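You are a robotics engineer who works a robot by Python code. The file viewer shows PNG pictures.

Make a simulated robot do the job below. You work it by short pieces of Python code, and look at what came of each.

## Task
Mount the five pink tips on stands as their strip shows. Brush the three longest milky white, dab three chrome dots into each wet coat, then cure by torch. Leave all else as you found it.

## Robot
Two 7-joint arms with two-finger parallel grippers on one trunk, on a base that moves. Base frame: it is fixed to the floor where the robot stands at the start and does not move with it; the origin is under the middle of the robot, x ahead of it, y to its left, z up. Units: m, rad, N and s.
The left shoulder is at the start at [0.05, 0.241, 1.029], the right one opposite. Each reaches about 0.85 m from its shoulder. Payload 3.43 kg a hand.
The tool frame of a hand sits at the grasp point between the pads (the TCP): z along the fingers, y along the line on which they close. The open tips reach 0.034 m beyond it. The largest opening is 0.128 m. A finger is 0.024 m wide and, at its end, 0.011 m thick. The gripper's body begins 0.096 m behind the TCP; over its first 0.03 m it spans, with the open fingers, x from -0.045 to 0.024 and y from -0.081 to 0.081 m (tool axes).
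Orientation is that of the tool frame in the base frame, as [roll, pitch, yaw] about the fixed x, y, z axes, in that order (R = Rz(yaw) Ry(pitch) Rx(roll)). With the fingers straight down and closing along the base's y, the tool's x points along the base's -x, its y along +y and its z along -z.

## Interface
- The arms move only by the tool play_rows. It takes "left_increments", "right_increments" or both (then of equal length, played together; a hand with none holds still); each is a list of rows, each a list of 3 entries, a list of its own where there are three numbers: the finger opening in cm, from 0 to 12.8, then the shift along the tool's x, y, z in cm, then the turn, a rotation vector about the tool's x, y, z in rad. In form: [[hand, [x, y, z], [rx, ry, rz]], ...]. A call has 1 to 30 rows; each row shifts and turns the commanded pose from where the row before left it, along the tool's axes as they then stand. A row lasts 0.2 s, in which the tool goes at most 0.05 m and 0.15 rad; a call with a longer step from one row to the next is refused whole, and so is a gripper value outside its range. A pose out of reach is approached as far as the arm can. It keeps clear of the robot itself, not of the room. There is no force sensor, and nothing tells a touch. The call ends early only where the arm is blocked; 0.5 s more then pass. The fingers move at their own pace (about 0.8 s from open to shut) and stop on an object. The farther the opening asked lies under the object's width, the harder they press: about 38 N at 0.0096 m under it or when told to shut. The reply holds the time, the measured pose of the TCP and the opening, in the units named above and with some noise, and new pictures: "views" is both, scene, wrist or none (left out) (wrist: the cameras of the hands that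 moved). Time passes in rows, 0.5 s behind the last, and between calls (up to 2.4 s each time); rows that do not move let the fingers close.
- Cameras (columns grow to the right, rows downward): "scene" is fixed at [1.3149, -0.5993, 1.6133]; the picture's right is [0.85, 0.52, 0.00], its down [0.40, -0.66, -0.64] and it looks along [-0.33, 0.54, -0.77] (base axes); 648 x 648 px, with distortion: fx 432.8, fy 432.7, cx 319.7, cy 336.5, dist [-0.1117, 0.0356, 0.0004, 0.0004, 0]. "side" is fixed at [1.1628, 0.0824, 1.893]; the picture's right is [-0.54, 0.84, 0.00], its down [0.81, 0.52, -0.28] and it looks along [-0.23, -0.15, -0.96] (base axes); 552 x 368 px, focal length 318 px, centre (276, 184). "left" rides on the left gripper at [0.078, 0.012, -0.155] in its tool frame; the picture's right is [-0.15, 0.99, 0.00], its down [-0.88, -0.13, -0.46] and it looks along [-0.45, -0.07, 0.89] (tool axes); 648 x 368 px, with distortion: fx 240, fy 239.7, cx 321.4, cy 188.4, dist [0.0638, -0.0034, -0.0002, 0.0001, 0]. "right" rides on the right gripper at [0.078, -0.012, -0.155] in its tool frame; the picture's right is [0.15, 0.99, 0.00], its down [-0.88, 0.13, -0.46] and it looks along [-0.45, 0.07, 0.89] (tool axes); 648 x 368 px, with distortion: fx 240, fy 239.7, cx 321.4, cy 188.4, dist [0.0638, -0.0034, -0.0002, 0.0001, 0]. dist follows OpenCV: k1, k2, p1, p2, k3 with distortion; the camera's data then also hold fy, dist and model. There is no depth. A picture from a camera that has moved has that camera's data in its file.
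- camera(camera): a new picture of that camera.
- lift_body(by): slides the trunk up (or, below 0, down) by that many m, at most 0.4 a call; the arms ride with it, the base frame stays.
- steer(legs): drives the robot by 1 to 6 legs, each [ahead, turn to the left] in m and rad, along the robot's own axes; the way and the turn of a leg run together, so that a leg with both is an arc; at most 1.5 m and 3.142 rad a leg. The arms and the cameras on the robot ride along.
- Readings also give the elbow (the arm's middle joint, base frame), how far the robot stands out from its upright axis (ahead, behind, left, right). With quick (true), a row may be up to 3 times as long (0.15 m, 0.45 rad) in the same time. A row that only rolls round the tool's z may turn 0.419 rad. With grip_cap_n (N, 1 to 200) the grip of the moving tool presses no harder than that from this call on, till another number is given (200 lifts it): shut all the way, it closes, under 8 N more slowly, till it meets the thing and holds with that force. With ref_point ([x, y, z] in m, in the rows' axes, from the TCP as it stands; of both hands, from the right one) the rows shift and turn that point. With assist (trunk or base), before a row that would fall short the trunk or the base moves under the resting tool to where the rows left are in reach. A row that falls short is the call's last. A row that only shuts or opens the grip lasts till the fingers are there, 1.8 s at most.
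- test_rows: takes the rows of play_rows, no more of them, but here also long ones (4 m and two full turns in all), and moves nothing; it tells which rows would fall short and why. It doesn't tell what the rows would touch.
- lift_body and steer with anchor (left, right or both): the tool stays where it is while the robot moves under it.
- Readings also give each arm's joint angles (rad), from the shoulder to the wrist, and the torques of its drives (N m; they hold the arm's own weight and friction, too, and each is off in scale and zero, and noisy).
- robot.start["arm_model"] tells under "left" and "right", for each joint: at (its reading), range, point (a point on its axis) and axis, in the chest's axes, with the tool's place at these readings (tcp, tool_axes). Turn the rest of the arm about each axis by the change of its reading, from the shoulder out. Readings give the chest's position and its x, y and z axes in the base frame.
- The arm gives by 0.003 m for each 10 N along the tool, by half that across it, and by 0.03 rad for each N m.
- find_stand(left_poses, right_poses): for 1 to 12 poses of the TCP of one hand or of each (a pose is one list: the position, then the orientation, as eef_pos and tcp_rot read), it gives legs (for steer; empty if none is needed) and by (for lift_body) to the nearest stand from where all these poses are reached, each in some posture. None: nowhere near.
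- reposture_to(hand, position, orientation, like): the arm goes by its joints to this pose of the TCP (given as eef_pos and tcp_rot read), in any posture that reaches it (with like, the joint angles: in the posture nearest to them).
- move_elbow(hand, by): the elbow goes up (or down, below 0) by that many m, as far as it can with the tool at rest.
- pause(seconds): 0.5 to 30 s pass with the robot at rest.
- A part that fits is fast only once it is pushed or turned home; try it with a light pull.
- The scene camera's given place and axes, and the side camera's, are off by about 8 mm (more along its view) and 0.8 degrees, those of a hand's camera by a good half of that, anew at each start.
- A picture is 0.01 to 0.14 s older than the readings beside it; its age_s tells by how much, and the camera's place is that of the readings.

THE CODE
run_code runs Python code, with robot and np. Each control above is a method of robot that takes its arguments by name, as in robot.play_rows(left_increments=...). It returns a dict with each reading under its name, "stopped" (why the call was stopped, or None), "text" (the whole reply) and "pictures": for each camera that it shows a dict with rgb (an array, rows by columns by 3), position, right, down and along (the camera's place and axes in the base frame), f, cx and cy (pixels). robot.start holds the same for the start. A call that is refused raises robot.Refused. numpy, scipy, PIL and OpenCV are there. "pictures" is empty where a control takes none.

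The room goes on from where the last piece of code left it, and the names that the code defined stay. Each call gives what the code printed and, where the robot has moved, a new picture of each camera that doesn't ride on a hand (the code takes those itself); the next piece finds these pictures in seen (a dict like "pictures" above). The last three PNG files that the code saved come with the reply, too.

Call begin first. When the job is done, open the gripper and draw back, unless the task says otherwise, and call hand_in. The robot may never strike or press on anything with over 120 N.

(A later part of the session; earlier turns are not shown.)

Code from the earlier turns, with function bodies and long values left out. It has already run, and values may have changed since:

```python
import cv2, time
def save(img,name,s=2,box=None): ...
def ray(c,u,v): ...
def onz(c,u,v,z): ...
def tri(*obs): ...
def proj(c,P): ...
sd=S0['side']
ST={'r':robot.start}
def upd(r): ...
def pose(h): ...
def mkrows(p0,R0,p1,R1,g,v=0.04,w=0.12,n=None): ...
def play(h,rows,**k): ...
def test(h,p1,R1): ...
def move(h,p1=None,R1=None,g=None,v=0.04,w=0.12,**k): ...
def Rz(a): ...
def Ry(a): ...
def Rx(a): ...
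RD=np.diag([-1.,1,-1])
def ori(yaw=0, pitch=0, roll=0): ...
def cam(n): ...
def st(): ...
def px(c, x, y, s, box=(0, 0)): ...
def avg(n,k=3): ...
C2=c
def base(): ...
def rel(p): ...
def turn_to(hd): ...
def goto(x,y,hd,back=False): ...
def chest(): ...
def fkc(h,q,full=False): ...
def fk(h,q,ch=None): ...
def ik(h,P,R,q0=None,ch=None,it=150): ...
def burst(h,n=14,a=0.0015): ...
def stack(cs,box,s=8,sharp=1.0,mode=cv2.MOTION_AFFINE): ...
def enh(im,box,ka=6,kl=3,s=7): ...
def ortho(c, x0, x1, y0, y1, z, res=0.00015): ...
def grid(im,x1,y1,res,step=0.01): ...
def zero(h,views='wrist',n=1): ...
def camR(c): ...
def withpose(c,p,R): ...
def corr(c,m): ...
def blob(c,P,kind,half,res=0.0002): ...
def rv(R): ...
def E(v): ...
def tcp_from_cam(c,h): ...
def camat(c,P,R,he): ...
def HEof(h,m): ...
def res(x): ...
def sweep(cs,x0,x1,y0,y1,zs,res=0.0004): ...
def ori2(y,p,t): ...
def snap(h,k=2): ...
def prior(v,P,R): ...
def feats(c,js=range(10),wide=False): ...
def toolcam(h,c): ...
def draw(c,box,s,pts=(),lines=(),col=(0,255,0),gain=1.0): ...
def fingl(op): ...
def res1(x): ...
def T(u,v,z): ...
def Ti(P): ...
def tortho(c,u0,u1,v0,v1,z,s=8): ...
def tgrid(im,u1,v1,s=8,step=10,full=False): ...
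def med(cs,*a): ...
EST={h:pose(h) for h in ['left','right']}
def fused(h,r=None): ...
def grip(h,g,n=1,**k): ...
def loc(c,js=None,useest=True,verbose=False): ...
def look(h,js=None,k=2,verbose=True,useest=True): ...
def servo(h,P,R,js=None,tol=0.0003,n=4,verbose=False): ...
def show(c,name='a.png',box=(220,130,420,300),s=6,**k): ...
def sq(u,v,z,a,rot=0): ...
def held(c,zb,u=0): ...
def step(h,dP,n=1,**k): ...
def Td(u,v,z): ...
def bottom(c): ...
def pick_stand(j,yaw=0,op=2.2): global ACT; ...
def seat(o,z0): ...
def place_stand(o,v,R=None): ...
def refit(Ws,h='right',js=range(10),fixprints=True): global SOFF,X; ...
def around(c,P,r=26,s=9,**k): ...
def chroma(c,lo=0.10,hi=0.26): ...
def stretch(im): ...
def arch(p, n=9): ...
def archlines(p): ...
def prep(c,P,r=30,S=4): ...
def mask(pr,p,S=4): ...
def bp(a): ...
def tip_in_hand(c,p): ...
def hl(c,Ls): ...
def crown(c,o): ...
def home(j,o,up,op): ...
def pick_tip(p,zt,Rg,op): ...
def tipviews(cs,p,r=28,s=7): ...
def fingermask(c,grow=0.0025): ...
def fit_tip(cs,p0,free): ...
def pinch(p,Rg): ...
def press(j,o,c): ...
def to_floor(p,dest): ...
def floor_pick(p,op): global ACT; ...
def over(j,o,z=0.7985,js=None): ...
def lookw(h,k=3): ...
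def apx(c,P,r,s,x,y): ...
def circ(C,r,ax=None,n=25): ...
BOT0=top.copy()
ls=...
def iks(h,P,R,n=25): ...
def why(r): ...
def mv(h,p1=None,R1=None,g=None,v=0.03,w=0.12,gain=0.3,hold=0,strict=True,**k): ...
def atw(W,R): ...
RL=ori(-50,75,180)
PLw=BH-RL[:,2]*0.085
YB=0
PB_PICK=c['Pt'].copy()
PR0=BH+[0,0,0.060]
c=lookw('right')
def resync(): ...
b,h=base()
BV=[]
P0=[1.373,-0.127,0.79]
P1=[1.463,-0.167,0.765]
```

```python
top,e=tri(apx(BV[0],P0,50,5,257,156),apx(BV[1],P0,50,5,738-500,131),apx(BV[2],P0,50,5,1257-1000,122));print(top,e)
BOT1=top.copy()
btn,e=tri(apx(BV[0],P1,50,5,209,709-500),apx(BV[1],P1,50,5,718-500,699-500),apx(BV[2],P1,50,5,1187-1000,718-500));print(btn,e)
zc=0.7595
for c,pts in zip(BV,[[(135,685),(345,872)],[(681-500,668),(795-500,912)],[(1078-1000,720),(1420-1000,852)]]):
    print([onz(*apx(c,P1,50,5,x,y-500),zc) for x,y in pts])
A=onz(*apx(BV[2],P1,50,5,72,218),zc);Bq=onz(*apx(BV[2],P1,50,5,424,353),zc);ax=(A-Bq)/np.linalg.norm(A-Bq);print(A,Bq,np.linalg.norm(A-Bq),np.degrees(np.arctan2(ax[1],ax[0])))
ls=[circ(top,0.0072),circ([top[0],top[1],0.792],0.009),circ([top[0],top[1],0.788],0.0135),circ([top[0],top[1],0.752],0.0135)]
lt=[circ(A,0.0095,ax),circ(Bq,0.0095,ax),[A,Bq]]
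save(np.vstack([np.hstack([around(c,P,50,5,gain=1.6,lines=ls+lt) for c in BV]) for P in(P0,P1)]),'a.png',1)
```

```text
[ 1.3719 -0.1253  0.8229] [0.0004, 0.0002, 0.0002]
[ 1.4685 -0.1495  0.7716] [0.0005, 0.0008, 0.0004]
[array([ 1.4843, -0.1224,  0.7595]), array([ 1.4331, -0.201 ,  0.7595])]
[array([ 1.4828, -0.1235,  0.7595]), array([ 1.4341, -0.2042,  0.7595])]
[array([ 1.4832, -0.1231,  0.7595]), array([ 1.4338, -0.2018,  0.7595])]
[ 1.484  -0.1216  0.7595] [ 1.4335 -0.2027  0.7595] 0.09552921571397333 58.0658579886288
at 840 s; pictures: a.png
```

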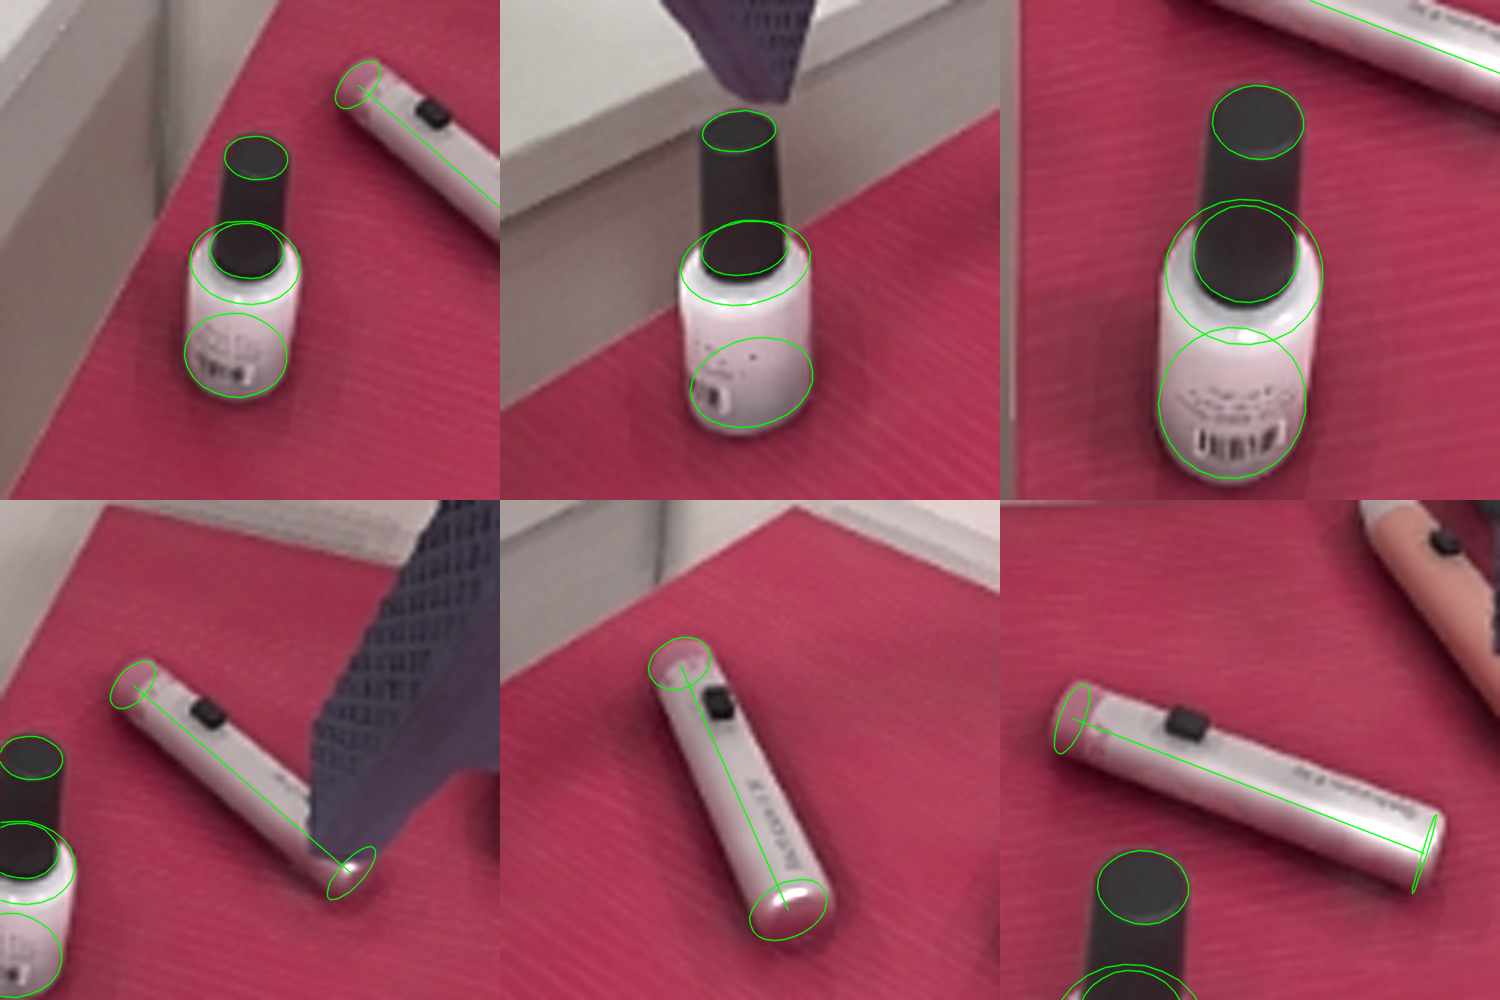

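```python
TOR0=dict(A=A.copy(),B=Bq.copy(),btn=btn.copy())
RB1=ori(14,12);G=np.array([BOT1[0],BOT1[1],0.806]);Pg=G-RB1[:,2]*0.022
q,e,pts=ik('right',Pg,RB1);print(q.round(2),e,pts[3]);print(ik('right',Pg+[0,0,0.06],RB1)[:2])
mv('right',[1.35,-0.135,0.90],RB1,g=3.6)
mv('right',Pg-RB1[:,2]*0.04,RB1,v=0.015);c=lookw('right')
mv('right',Pg-RB1[:,2]*0.008,RB1,v=0.008,gain=0);c=lookw('right')
mv('right',Pg,RB1,v=0.004,gain=0);c=lookw('right');print(c['Pt']-Pg)
ims=[around(c,G,45,5,lines=ls,gain=1.5)]
print(grip('right',0,grip_cap_n=30));c=lookw('right');PB1=c['Pt'].copy();RB1t=c['Rt'].copy()
ims.append(around(c,G,45,5,lines=ls,gain=1.5))
oB=c['Rt'].T@(np.array([BOT1[0],BOT1[1],0.768])-c['Pt']);oB[1]=0;print(oB)
mv('right',PB1+[0,0,0.02],RB1,v=0.007);mv('right',PB1+[-0.03,0,0.10],RB1,v=0.02);c=lookw('right');print(c['op'])
ims.append(draw(c,(280,165,370,255),5,gain=1.5))
save(np.hstack(ims),'a.png',1)
b,h=base();print(rel([0.43,0.0,0.86]),ST['r']['left_eef_pos'])
```

```text
[ 1.55  0.25 -1.8   0.9  -1.54  1.19 -2.64] 6.445177527499154e-06 [ 1.084  -0.3164  1.1137]
(array([ 1.6494,  0.2674, -1.7684,  0.9341, -1.5041,  1.2897, -2.6424]), np.float64(5.759068236487942e-06))
[ 0.0003 -0.0005  0.0006]
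0.0167
[0.0086 0.     0.0606]
0.0167
[ 1.136  -0.0113  0.86  ] [1.0787, 0.0184, 0.8746]
at 851 s; pictures: scene, side, a.png
```

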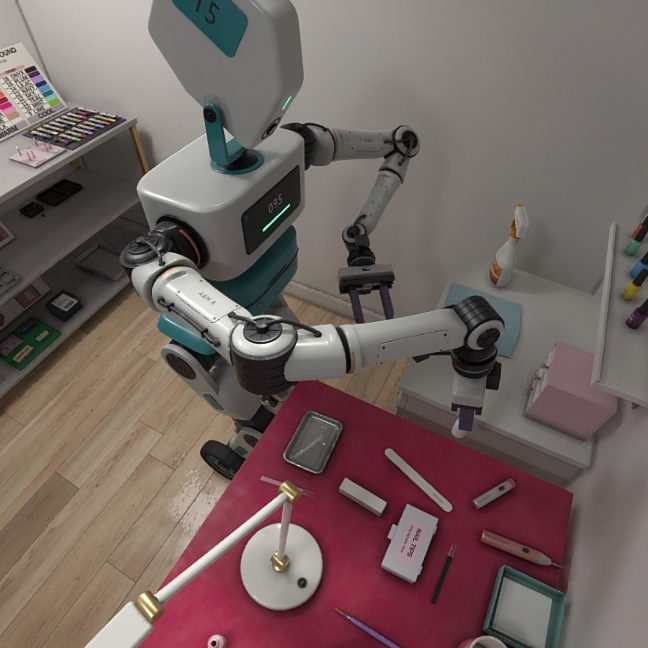

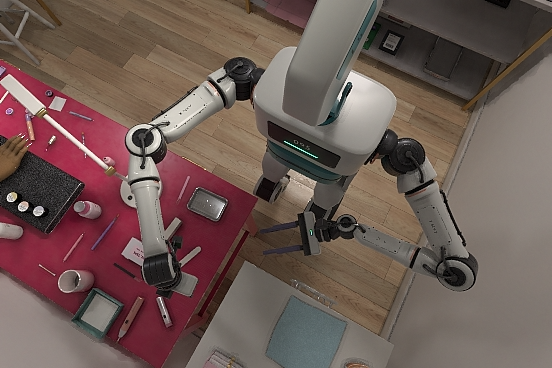

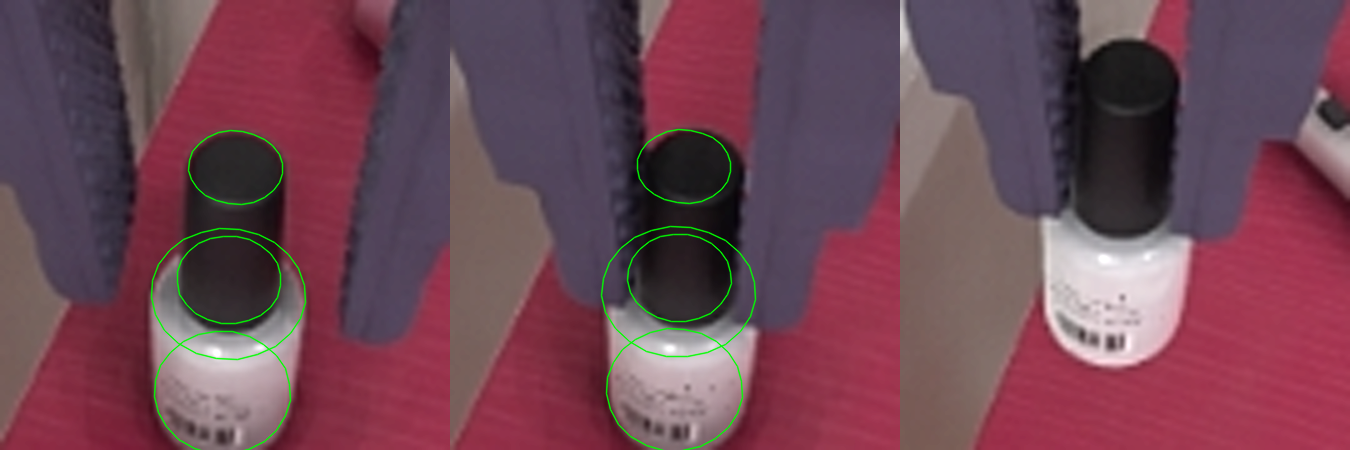

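```python
PLc,RLc=EST['left'];BH1=PLc+RLc[:,2]*0.085;print(BH1)
def holdB(Pb,yaw,pitch=12,**k):
    R=ori(yaw,pitch);return mv('right',np.array(Pb)-R@oB,R,**k)
holdB([1.22,-0.10,0.89],14,v=0.025)
for y in(-50,-120,-200):
    holdB(BH1+[0.01,-0.01,0.045],y,w=0.13);print(ST['r']['right_joint angles'],ST['r']['right_elbow'])
mv('left',BH1-RLc[:,2]*0.03,RLc)
cl=cam('left');save(cl['rgb'],'b.png',2);save(cl['rgb'],'a.png',8,(260,70,380,190))
```

```text
[ 1.1331 -0.0429  0.8524]
[1.911, 0.209, -1.759, 1.695, -1.396, 1.58, -0.754] [1.0698, -0.3065, 1.2311]
[1.911, 0.15, -1.831, 1.438, -1.152, 1.625, 0.243] [1.071, -0.2875, 1.225]
[1.983, 0.302, -1.946, 1.51, -0.942, 1.384, 1.47] [1.0561, -0.3342, 1.2446]
at 861 s; pictures: scene, side, b.png, a.png
```

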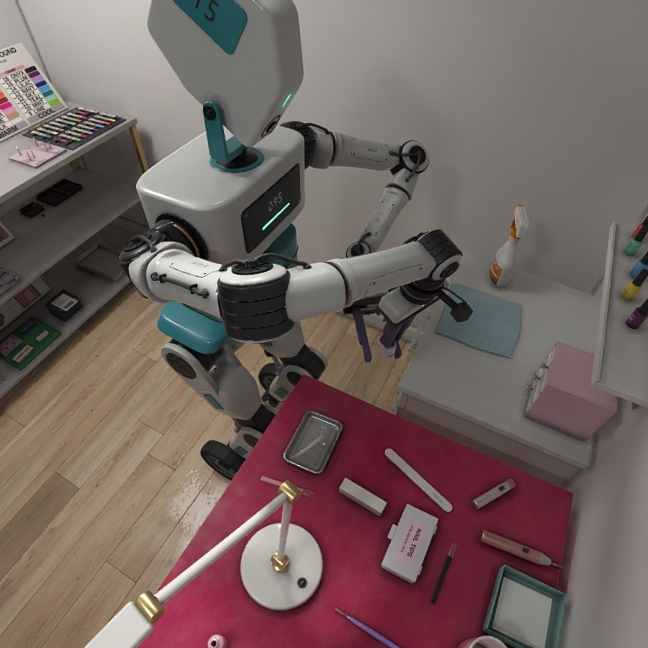

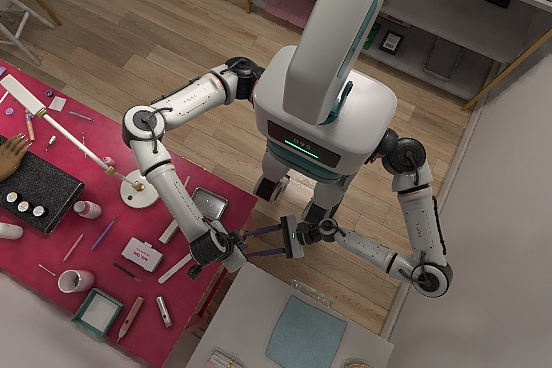

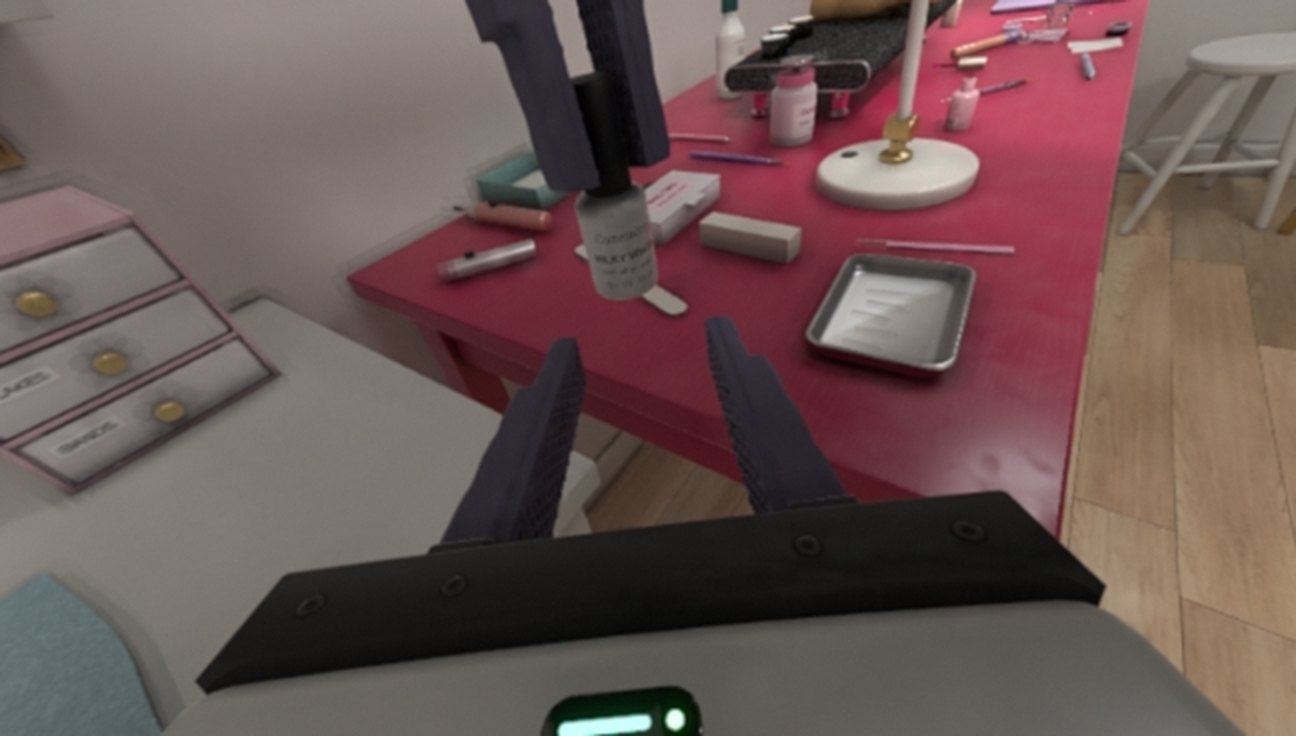

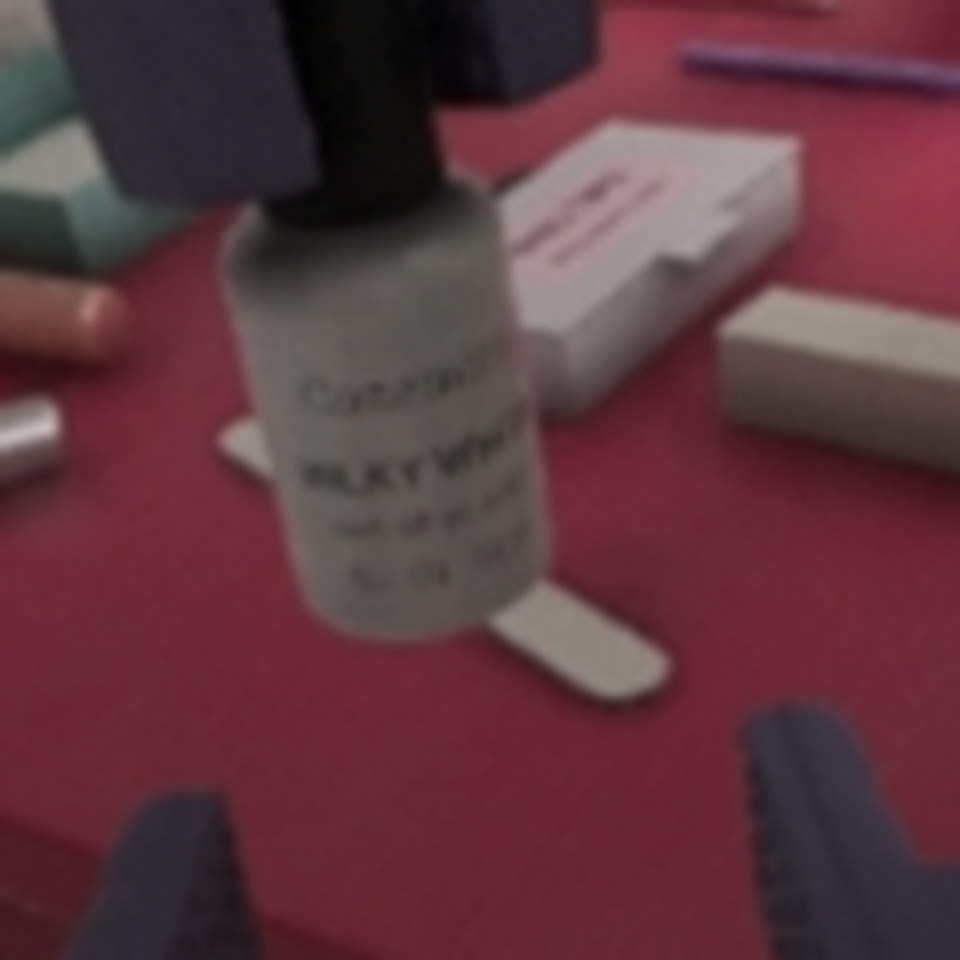

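```python
mv('left',BH1-RLc[:,2]*0.06,RLc,g=5.0)
holdB(BH1+[0,0,0.001],-200,v=0.015)
c=lookw('right');Pb=c['Pt']+c['Rt']@oB;print(Pb-BH1)
mv('left',Pb-RLc[:,2]*0.014-[0,0,0.001],RLc,v=0.012)
cl=cam('left');c=lookw('right')
save(np.hstack([cv2.resize(cl['rgb'][100:260,240:400],None,fx=4,fy=4,interpolation=cv2.INTER_CUBIC),draw(c,(245,140,405,300),4,gain=1.4)]),'a.png',1)
print(ST['r']['left_eef_pos'],ST['r']['left_opening'])
```

```text
[-0.0001  0.0002  0.0012]
[1.1239, -0.0321, 0.8569] 0.0505
at 865 s; pictures: scene, side, a.png
```

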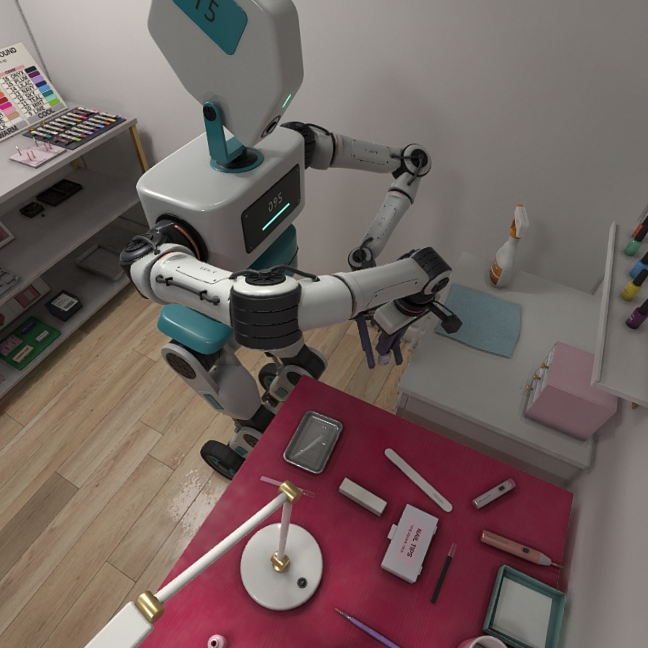

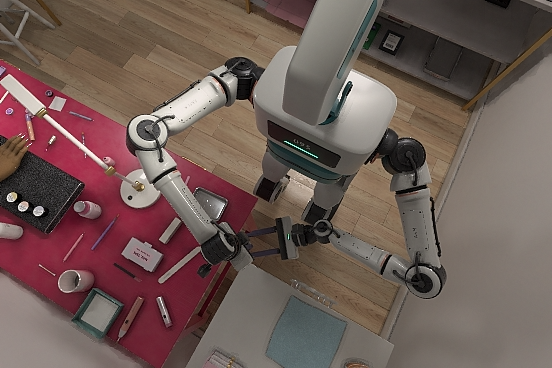

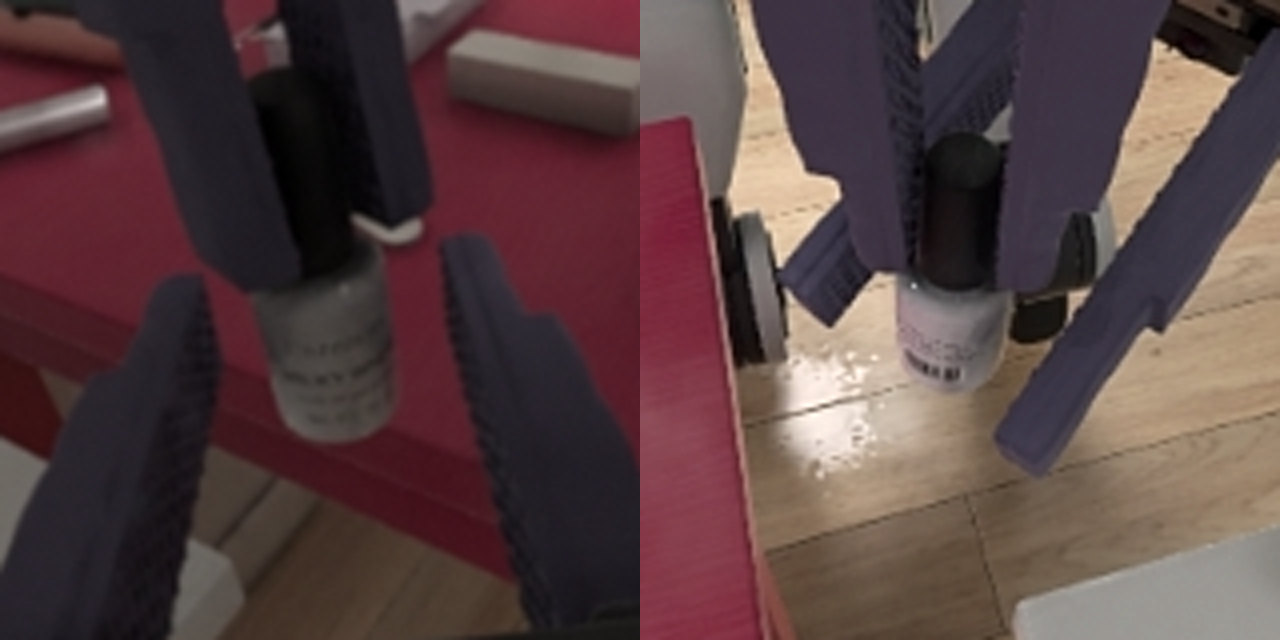

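```python
print(grip('left',0,grip_cap_n=35))
c=lookw('right');PL,RLm=fused('left');Pb=c['Pt']+c['Rt']@oB
oL=RLm.T@(Pb-PL);aL=RLm.T@np.array([0,0,1.]);print('body centre in left',oL,aL)
grip('right',3.6)
R=EST['right'][1];mv('right',EST['right'][0]-R[:,2]*0.05,R,v=0.015)
c1=lookw('right')
def bottle_lines():
    PL,RLm=fused('left');C=PL+RLm@oL;a=RLm@aL
    return [circ(C+a*0.055,0.0072,a),circ(C+a*0.024,0.009,a),circ(C+a*0.020,0.0135,a),circ(C-a*0.016,0.0135,a)],C
L,C=bottle_lines();ims=[around(c1,C+[0,0,0.02],45,6,lines=L,gain=1.4)]
mv('right',C+[0.0,-0.01,0.125],ori(-120,15));c2=lookw('right');ims.append(around(c2,C+[0,0,0.02],45,6,lines=L,gain=1.4))
save(np.hstack(ims),'a.png',1);print(ST['r']['left_opening'])
```

```text
0.0252
body centre in left [ 0.0009 -0.0002  0.014 ] [ 0.9659  0.002  -0.2588]
0.0252
at 872 s; pictures: scene, side, a.png
```

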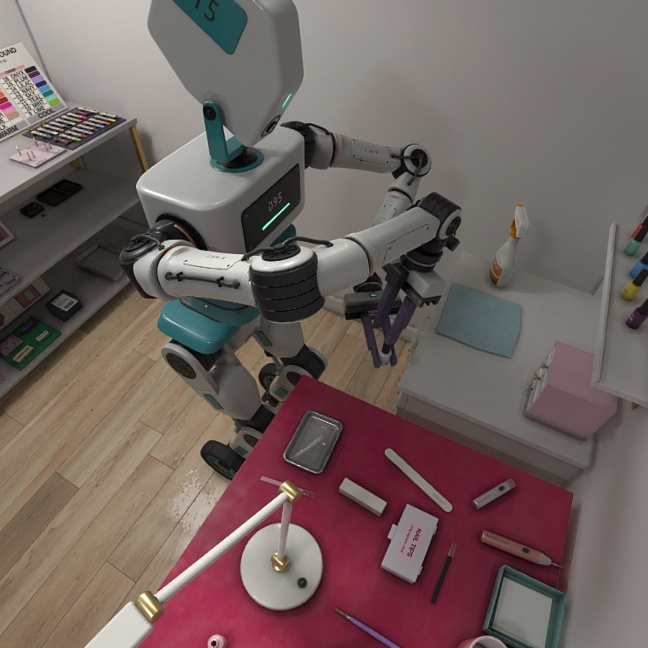

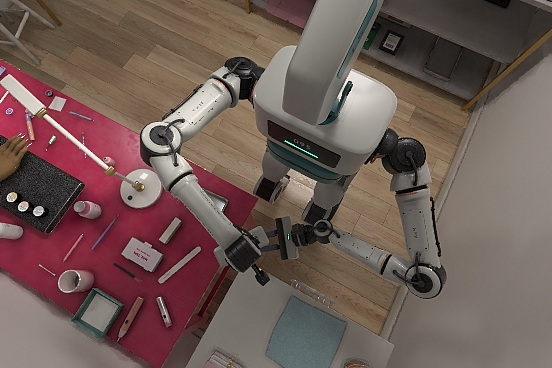

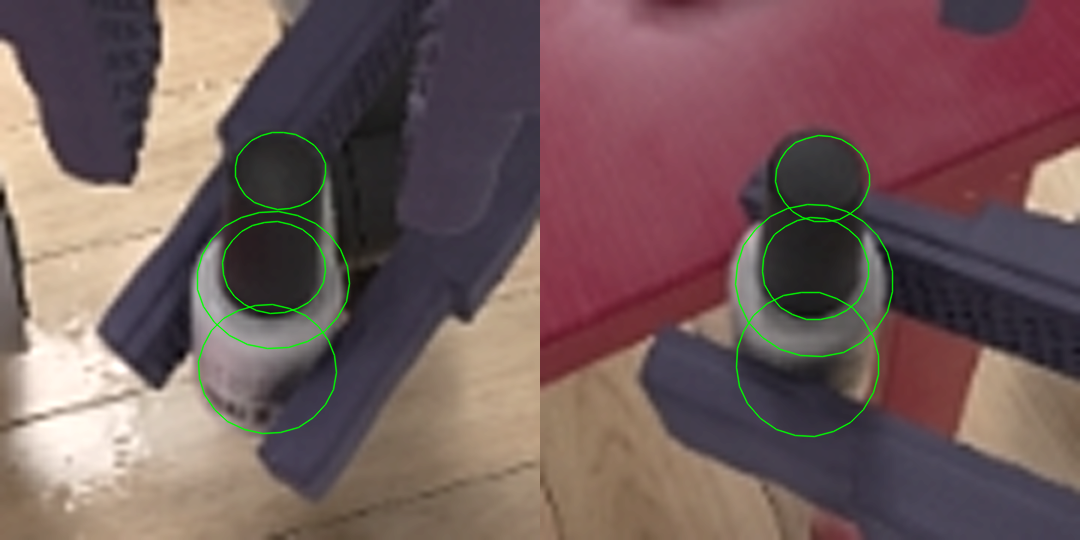

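```python
axT=(TOR0['A']-TOR0['B']);axT/=np.linalg.norm(axT);GT=TOR0['B']+axT*0.030;azT=np.degrees(np.arctan2(axT[1],axT[0]))
def segd(p,a,b):
    t=np.clip((p-a)@(b-a)/((b-a)@(b-a)),0,1);return np.linalg.norm(p-a-t*(b-a))
LAMP=[np.array(x) for x in([1.205,-0.47,0.78],[1.1798,-0.4519,1.0605],[1.1544,-0.6402,1.1611],[1.134,-0.796,1.16])]
def lampd(pts):
    S=[pts[1]+(pts[3]-pts[1])*t for t in np.linspace(0,1,8)]+[pts[3]+(pts[5]-pts[3])*t for t in np.linspace(0,1,12)]
    return min(segd(p,LAMP[i],LAMP[i+1]) for p in S for i in range(3))
ch0=chest()
for lean,side,dz in [(40,0,0),(40,8,0),(40,-8,0),(35,10,-0.06),(35,-10,-0.06),(40,8,-0.06),(40,-8,-0.06)]:
    R=Rz(azT)@Rx(side)@Ry(-lean)@RD@Rz(180);P=GT-R[:,2]*0.02
    q,e,pts=ik('right',P,R,[1.6,0.3,-1.85,1.0,-1.5,1.0,0],(ch0[0]+[0,0,dz],ch0[1]));print(lean,side,dz,q.round(2),round(e,4),pts[3],pts[5],round(lampd(pts),3))
```

```text
40 0 0 [ 1.27  0.19 -1.39  0.13 -1.03  1.   -1.31] 0.0015 [ 1.0726 -0.2995  1.0408] [ 1.3605 -0.3166  0.9559] 0.149
40 8 0 [ 1.24  0.32 -1.35  0.36 -1.06  1.04 -1.13] 0.0268 [ 1.073  -0.2949  1.0415] [ 1.3587 -0.3269  0.9534] 0.147
40 -8 0 [ 1.25  0.42 -1.52  0.65 -1.16  0.73 -1.05] 0.0 [ 1.0588 -0.3706  1.0383] [ 1.3392 -0.3025  0.9537] 0.112
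35 10 -0.06 [ 1.38  0.31 -1.48  0.36 -1.04  1.17 -1.  ] 0.0255 [ 1.0813 -0.2905  1.0167] [ 1.3761 -0.3185  0.9647] 0.155
35 -10 -0.06 [ 1.42  0.48 -1.64  0.82 -1.29  0.79 -0.78] 0.0 [ 1.0644 -0.3858  1.0241] [ 1.3408 -0.2826  0.966 ] 0.107
40 8 -0.06 [ 1.35  0.33 -1.42  0.36 -1.03  1.11 -1.07] 0.0126 [ 1.08   -0.2962  1.0111] [ 1.3731 -0.3296  0.9527] 0.148
40 -8 -0.06 [ 1.37  0.51 -1.57  0.81 -1.2   0.77 -0.9 ] 0.0 [ 1.059  -0.3946  1.0121] [ 1.3392 -0.3025  0.9537] 0.098
at 872 s; pictures: none, as the robot has not moved
```

```python
print(tri((seen['scene'],243,422),(seen['side'],277,172)))
b,h=base()
mv('right',[1.16,-0.15,0.98],ori(-122,0))
r=upd(robot.steer(legs=[[0,0.26]]));resync();print(base(),ST['r']['right_elbow'],ST['r']['left_elbow'])
for lean in(15,20,25):
    R=Rz(azT)@Ry(-lean)@RD@Rz(180);P=GT-R[:,2]*0.03
    q,e,pts=ik('right',P,R);print(lean,q.round(2),round(e,4),pts[3],pts[5],round(lampd(pts),3))
```

```text
(array([ 0.7636, -0.1738,  0.4095]), [0.0112, 0.0112])
(array([ 0.7138, -0.0467,  0.    ]), np.float64(19.079494577856416)) [1.1215, -0.3252, 1.225] [0.8335, 0.4562, 1.0513]
15 [ 1.44  0.61 -1.79  0.66 -1.23  1.11 -0.71] 0.0 [ 1.1347 -0.3226  1.0903] [ 1.413  -0.2357  1.0164] 0.14
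20 [ 1.43  0.7  -1.77  0.78 -1.2   1.01 -0.71] 0.0 [ 1.1274 -0.3492  1.0898] [ 1.4012 -0.2545  1.0095] 0.117
25 [ 1.41  0.78 -1.76  0.86 -1.16  0.92 -0.74] 0.0 [ 1.1192 -0.3709  1.0872] [ 1.3899 -0.2726  1.0006] 0.099
at 875 s; pictures: scene, side
```

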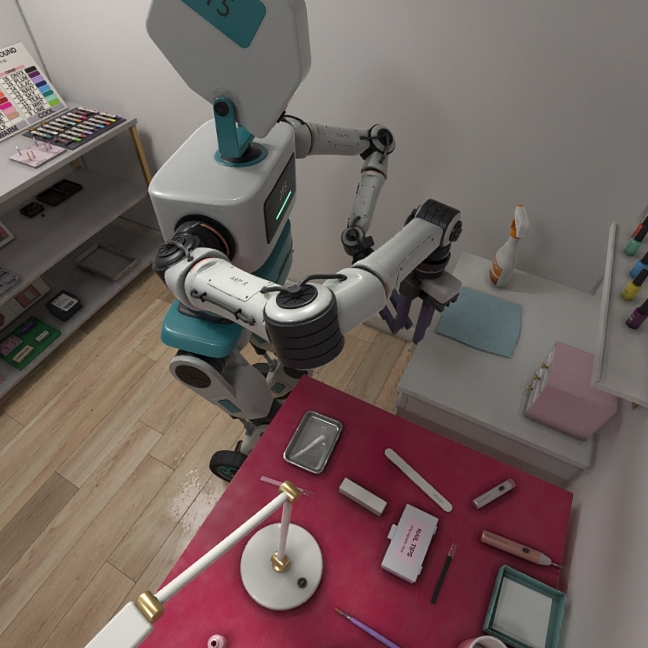

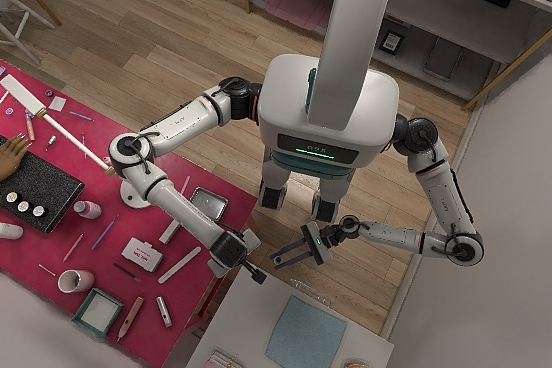

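```python
RT=Rz(azT)@Ry(-15)@RD@Rz(180);GT=TOR0['B']+axT*0.041
Pg=GT*[1,1,0]+[0,0,0.7548]-RT[:,2]*0.034
mv('right',[1.30,-0.17,0.92],RT,g=3.8);print(ST['r']['right_elbow'])
mv('right',Pg-RT[:,2]*0.06,RT);c=lookw('right');print(ST['r']['right_elbow'],ST['r']['right_joint angles'])
mv('right',Pg-RT[:,2]*0.025,RT,v=0.012,gain=0);c=lookw('right');ims=[around(c,GT+axT*0.01,60,4,lines=lt,gain=1.4)]
mv('right',Pg-RT[:,2]*0.005,RT,v=0.006,gain=0);c=lookw('right')
mv('right',Pg,RT,v=0.003,gain=0);c=lookw('right');print(c['Pt']-Pg,c['tq']);ims.append(around(c,GT+axT*0.01,60,4,lines=lt,gain=1.4))
print(grip('right',0,grip_cap_n=20));c=lookw('right');PT0=c['Pt'].copy();RT0=c['Rt'].copy()
TH={k:RT0.T@(v-PT0) for k,v in TOR0.items()};print(TH)
mv('right',PT0+[0,0,0.02],RT,v=0.007);mv('right',PT0+[-0.04,0,0.10],RT,v=0.02);c=lookw('right');print(c['op'])
ims.append(around(c,c['Pt']+c['Rt']@(RT0.T@(GT+axT*0.01-PT0)),60,4,gain=1.4))
save(np.hstack(ims),'a.png',1)
```

```text
[1.0744, -0.4514, 1.1679]
[1.1323, -0.3466, 1.1209] [1.545, 0.688, -1.765, 0.787, -1.285, 1.19, -0.627]
[-0.0008 -0.0012 -0.0005] [15.6   1.28  3.82 -0.76  0.25 -0.28  0.09]
0.0179
{'A': array([ 0.0558, -0.0001,  0.0433]), 'B': array([-0.0365, -0.    ,  0.0186]), 'btn': array([0.0281, 0.0016, 0.0234])}
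0.0179
at 889 s; pictures: scene, side, a.png
```

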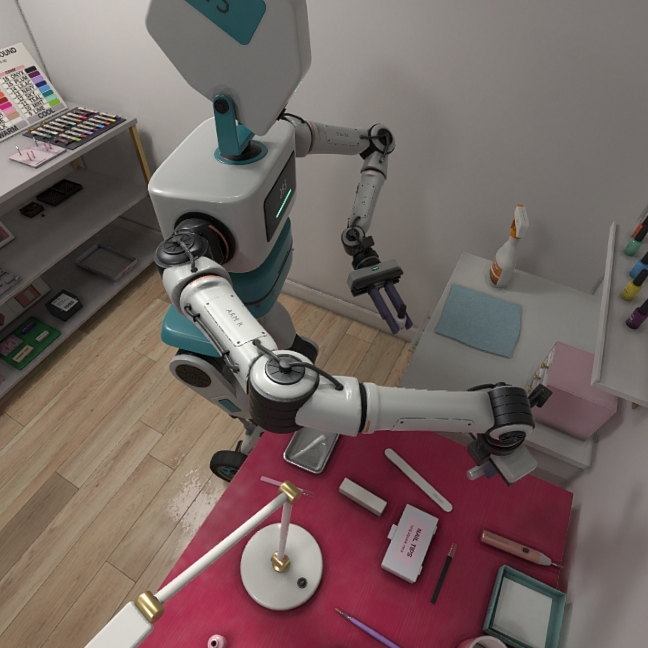

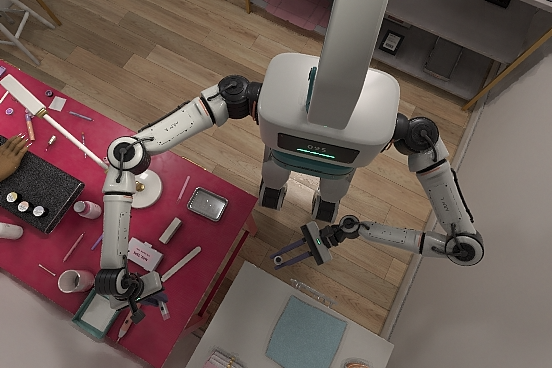

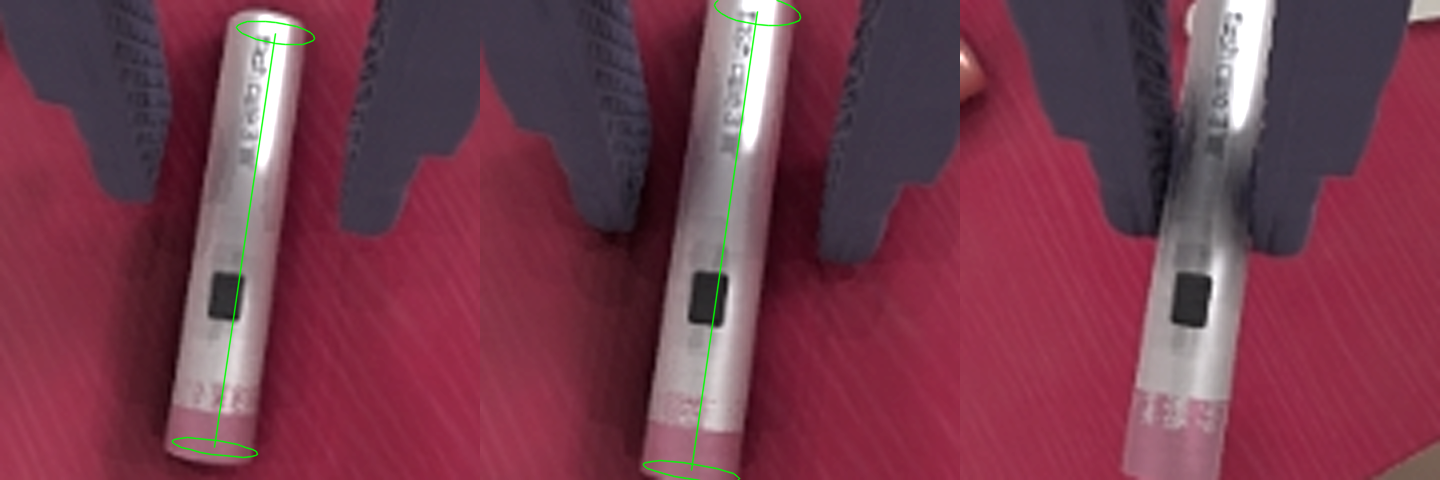

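```python
mv('right',[1.30,-0.13,0.93],RT);print(ST['r']['right_elbow'])
mv('right',[1.17,-0.11,0.99],ori(-122,0));print(ST['r']['right_elbow'],ST['r']['right_joint angles'])
upd(robot.steer(legs=[[-0.42,0]]));resync()
b,h=base();mv('right',rel([0.42,-0.24,0.96]),ori(h-120))
goto(0.36,-1.215,3)
st()
```

```text
[1.0904, -0.422, 1.1738]
[1.1003, -0.4026, 1.2157] [1.979, 0.859, -1.778, 1.932, -1.288, 1.578, 0.367]
(array([ 0.3792, -1.2145,  0.    ]), np.float64(2.4637185190625397))
clock 910.5
left_eef_pos [0.7975, -1.2145, 0.8553]
left_tcp_rot [3.135, -1.31, -0.868]
left_opening 0.0254
left_joint angles [1.269, 0.714, -2.091, 2.15, -0.74, -0.698, -1.211]
left_elbow [0.6467, -0.7706, 1.0527]
right_eef_pos [0.811, -1.4369, 0.9596]
right_tcp_rot [3.139, 0.002, 1.085]
right_opening 0.0179
right_joint angles [1.904, 0.939, -1.778, 1.953, -1.37, 1.562, -0.051]
right_elbow [0.638, -1.6849, 1.1966]
robot x, y, heading [0.3792, -1.2145, 0.043]
chest position [0.3798, -1.2134, 1.1342]
stands out [0.488, 0.28, 0.501, 0.546]
at 910 s; pictures: scene, side
```

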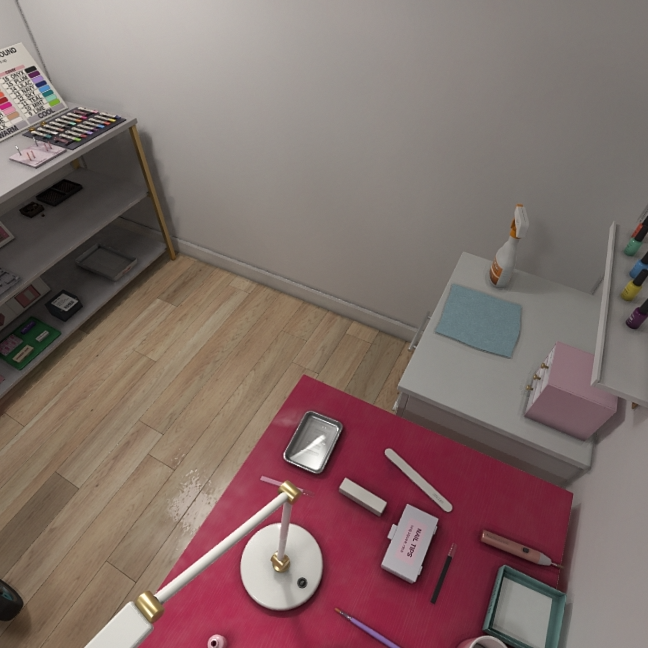

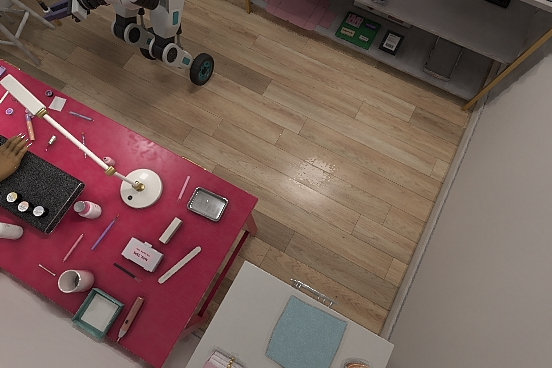

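```python
import inspect
print(base())
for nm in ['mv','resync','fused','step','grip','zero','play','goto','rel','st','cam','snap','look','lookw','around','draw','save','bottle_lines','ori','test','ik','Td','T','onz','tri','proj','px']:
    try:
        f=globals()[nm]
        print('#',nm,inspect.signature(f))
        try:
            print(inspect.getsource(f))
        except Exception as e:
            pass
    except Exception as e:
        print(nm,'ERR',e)
print(EST['left'] if 'left' in EST else None)
print(EST['right'])
```

```text
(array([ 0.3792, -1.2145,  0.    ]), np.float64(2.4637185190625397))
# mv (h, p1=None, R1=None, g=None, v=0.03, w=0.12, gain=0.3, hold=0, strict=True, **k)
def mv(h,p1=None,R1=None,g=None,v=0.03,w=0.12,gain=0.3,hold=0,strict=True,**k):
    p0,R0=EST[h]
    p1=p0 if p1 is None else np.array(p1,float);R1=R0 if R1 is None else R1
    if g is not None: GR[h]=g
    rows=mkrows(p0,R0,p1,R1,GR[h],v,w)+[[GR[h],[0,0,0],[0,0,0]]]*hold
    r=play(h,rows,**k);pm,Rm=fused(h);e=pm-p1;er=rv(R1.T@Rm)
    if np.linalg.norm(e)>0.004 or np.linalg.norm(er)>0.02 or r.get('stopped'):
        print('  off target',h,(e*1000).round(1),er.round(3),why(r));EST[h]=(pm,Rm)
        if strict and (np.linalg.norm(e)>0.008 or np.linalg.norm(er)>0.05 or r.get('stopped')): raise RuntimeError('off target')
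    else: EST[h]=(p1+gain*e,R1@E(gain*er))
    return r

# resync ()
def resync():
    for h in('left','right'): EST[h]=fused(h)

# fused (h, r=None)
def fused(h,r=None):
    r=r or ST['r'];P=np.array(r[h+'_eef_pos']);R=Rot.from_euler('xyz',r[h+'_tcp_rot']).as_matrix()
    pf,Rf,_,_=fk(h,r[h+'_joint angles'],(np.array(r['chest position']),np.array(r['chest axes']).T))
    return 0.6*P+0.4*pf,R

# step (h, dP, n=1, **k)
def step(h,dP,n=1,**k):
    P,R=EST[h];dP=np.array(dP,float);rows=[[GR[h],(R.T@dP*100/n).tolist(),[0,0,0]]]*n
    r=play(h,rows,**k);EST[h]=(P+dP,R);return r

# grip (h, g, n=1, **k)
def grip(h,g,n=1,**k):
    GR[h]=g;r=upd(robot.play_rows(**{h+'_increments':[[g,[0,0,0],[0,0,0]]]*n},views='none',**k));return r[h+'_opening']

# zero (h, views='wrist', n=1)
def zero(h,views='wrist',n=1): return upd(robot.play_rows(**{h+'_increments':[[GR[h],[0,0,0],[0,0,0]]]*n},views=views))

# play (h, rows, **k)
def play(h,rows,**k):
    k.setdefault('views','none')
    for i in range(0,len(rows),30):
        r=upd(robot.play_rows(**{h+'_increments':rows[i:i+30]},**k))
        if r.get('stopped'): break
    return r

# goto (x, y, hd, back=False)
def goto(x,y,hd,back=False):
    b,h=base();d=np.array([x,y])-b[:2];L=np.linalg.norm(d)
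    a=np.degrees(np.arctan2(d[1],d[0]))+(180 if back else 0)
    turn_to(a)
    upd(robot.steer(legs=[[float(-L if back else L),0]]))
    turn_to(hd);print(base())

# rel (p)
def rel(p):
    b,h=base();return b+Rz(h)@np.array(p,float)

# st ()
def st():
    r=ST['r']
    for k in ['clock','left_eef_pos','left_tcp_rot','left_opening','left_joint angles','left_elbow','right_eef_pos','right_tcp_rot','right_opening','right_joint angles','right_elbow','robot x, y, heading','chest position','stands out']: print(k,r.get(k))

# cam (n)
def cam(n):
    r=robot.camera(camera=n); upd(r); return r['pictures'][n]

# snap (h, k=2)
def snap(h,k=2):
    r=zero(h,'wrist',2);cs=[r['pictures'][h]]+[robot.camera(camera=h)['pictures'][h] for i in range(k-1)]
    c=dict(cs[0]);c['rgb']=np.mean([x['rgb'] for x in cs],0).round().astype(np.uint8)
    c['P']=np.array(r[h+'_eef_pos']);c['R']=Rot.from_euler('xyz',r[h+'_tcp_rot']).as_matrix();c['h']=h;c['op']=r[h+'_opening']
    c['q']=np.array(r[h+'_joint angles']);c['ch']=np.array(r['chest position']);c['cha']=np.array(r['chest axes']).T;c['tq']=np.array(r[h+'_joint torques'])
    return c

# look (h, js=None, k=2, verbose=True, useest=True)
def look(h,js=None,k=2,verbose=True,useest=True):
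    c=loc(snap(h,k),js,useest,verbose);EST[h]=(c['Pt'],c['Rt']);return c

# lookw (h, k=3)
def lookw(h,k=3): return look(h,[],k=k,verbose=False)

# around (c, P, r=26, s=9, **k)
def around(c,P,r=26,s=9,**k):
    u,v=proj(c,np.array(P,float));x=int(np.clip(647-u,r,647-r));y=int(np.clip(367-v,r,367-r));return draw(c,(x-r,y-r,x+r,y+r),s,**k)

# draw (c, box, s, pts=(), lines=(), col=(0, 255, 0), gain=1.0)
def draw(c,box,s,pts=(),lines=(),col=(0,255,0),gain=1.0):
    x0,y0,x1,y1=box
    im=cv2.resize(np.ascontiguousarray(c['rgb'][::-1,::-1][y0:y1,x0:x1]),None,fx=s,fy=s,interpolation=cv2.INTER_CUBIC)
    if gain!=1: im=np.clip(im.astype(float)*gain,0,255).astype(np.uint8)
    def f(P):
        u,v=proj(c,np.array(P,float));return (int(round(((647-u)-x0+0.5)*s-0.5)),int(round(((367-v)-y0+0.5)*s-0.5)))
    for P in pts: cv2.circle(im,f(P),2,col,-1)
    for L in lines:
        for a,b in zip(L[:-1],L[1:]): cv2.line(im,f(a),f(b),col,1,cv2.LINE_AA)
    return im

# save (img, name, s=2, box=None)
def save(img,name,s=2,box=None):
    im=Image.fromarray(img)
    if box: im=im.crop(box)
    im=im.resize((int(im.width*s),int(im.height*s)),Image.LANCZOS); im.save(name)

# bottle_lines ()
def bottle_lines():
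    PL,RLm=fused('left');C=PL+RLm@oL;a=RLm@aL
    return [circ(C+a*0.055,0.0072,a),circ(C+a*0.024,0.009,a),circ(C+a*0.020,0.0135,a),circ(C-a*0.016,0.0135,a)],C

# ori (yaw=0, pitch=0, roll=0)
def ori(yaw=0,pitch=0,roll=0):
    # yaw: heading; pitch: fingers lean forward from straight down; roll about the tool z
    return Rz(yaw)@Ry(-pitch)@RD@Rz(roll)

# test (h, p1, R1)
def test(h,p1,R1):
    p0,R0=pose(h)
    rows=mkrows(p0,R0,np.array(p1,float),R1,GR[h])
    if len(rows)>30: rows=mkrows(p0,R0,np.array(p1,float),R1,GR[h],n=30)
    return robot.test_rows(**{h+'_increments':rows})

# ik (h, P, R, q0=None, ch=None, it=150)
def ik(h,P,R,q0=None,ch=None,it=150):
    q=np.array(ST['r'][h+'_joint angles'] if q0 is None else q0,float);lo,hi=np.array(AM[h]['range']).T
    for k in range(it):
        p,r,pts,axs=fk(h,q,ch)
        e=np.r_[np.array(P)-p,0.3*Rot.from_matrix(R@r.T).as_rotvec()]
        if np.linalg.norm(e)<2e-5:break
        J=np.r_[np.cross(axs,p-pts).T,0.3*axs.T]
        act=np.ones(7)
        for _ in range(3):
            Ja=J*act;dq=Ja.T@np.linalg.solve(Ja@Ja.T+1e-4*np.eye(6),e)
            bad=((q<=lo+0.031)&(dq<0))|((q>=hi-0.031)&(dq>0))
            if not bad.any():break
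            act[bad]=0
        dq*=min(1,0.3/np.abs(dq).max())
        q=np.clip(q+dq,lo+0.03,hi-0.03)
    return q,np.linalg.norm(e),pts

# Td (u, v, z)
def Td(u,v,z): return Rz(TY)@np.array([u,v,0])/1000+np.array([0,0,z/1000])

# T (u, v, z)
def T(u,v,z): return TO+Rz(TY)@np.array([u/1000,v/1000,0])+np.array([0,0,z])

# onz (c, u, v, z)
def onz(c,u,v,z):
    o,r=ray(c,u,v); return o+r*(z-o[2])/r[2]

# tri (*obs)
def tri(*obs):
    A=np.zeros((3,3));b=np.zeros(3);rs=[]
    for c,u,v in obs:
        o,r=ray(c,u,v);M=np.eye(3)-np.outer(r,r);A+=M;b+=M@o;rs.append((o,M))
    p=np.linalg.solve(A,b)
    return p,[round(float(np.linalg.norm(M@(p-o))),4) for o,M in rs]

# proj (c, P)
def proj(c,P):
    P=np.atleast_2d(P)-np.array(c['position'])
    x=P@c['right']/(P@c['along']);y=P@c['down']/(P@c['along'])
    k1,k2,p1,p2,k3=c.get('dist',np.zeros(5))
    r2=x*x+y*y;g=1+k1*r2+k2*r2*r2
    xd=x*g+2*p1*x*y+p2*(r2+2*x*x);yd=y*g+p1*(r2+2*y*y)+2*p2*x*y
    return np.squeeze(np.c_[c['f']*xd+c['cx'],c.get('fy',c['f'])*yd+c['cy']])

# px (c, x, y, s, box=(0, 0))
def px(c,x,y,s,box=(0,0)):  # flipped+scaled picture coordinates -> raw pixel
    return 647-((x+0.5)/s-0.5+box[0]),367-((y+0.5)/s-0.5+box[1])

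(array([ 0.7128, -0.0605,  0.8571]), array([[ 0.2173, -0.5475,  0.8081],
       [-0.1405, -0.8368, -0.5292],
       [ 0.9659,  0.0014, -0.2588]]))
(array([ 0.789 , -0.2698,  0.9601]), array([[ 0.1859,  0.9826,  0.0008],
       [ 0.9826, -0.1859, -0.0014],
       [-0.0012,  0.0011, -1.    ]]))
at 910 s; pictures: none, as the robot has not moved
```

```python
st()
r=upd(robot.steer(legs=[[0.365,0]]));print(r.get('stopped'),base());resync()
print(EST['left'][0],EST['right'][0])
c=cam('left');save(c['rgb'],'l.png',1.5)
c=cam('right');save(c['rgb'][::-1,::-1].copy(),'r.png',1.5)
```

```text
clock 910.5
left_eef_pos [0.7975, -1.2145, 0.8553]
left_tcp_rot [3.135, -1.31, -0.868]
left_opening 0.0254
left_joint angles [1.269, 0.714, -2.091, 2.15, -0.74, -0.698, -1.211]
left_elbow [0.6467, -0.7706, 1.0527]
right_eef_pos [0.811, -1.4369, 0.9596]
right_tcp_rot [3.139, 0.002, 1.085]
right_opening 0.0179
right_joint angles [1.904, 0.939, -1.778, 1.953, -1.37, 1.562, -0.051]
right_elbow [0.638, -1.6849, 1.1966]
robot x, y, heading [0.3792, -1.2145, 0.043]
chest position [0.3798, -1.2134, 1.1342]
stands out [0.488, 0.28, 0.501, 0.546]
None (array([ 0.7503, -1.196 ,  0.    ]), np.float64(2.4637185190625397))
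[ 1.1679 -1.1986  0.855 ] [ 1.1801 -1.4208  0.9603]
at 913 s; pictures: scene, side, l.png, r.png
```

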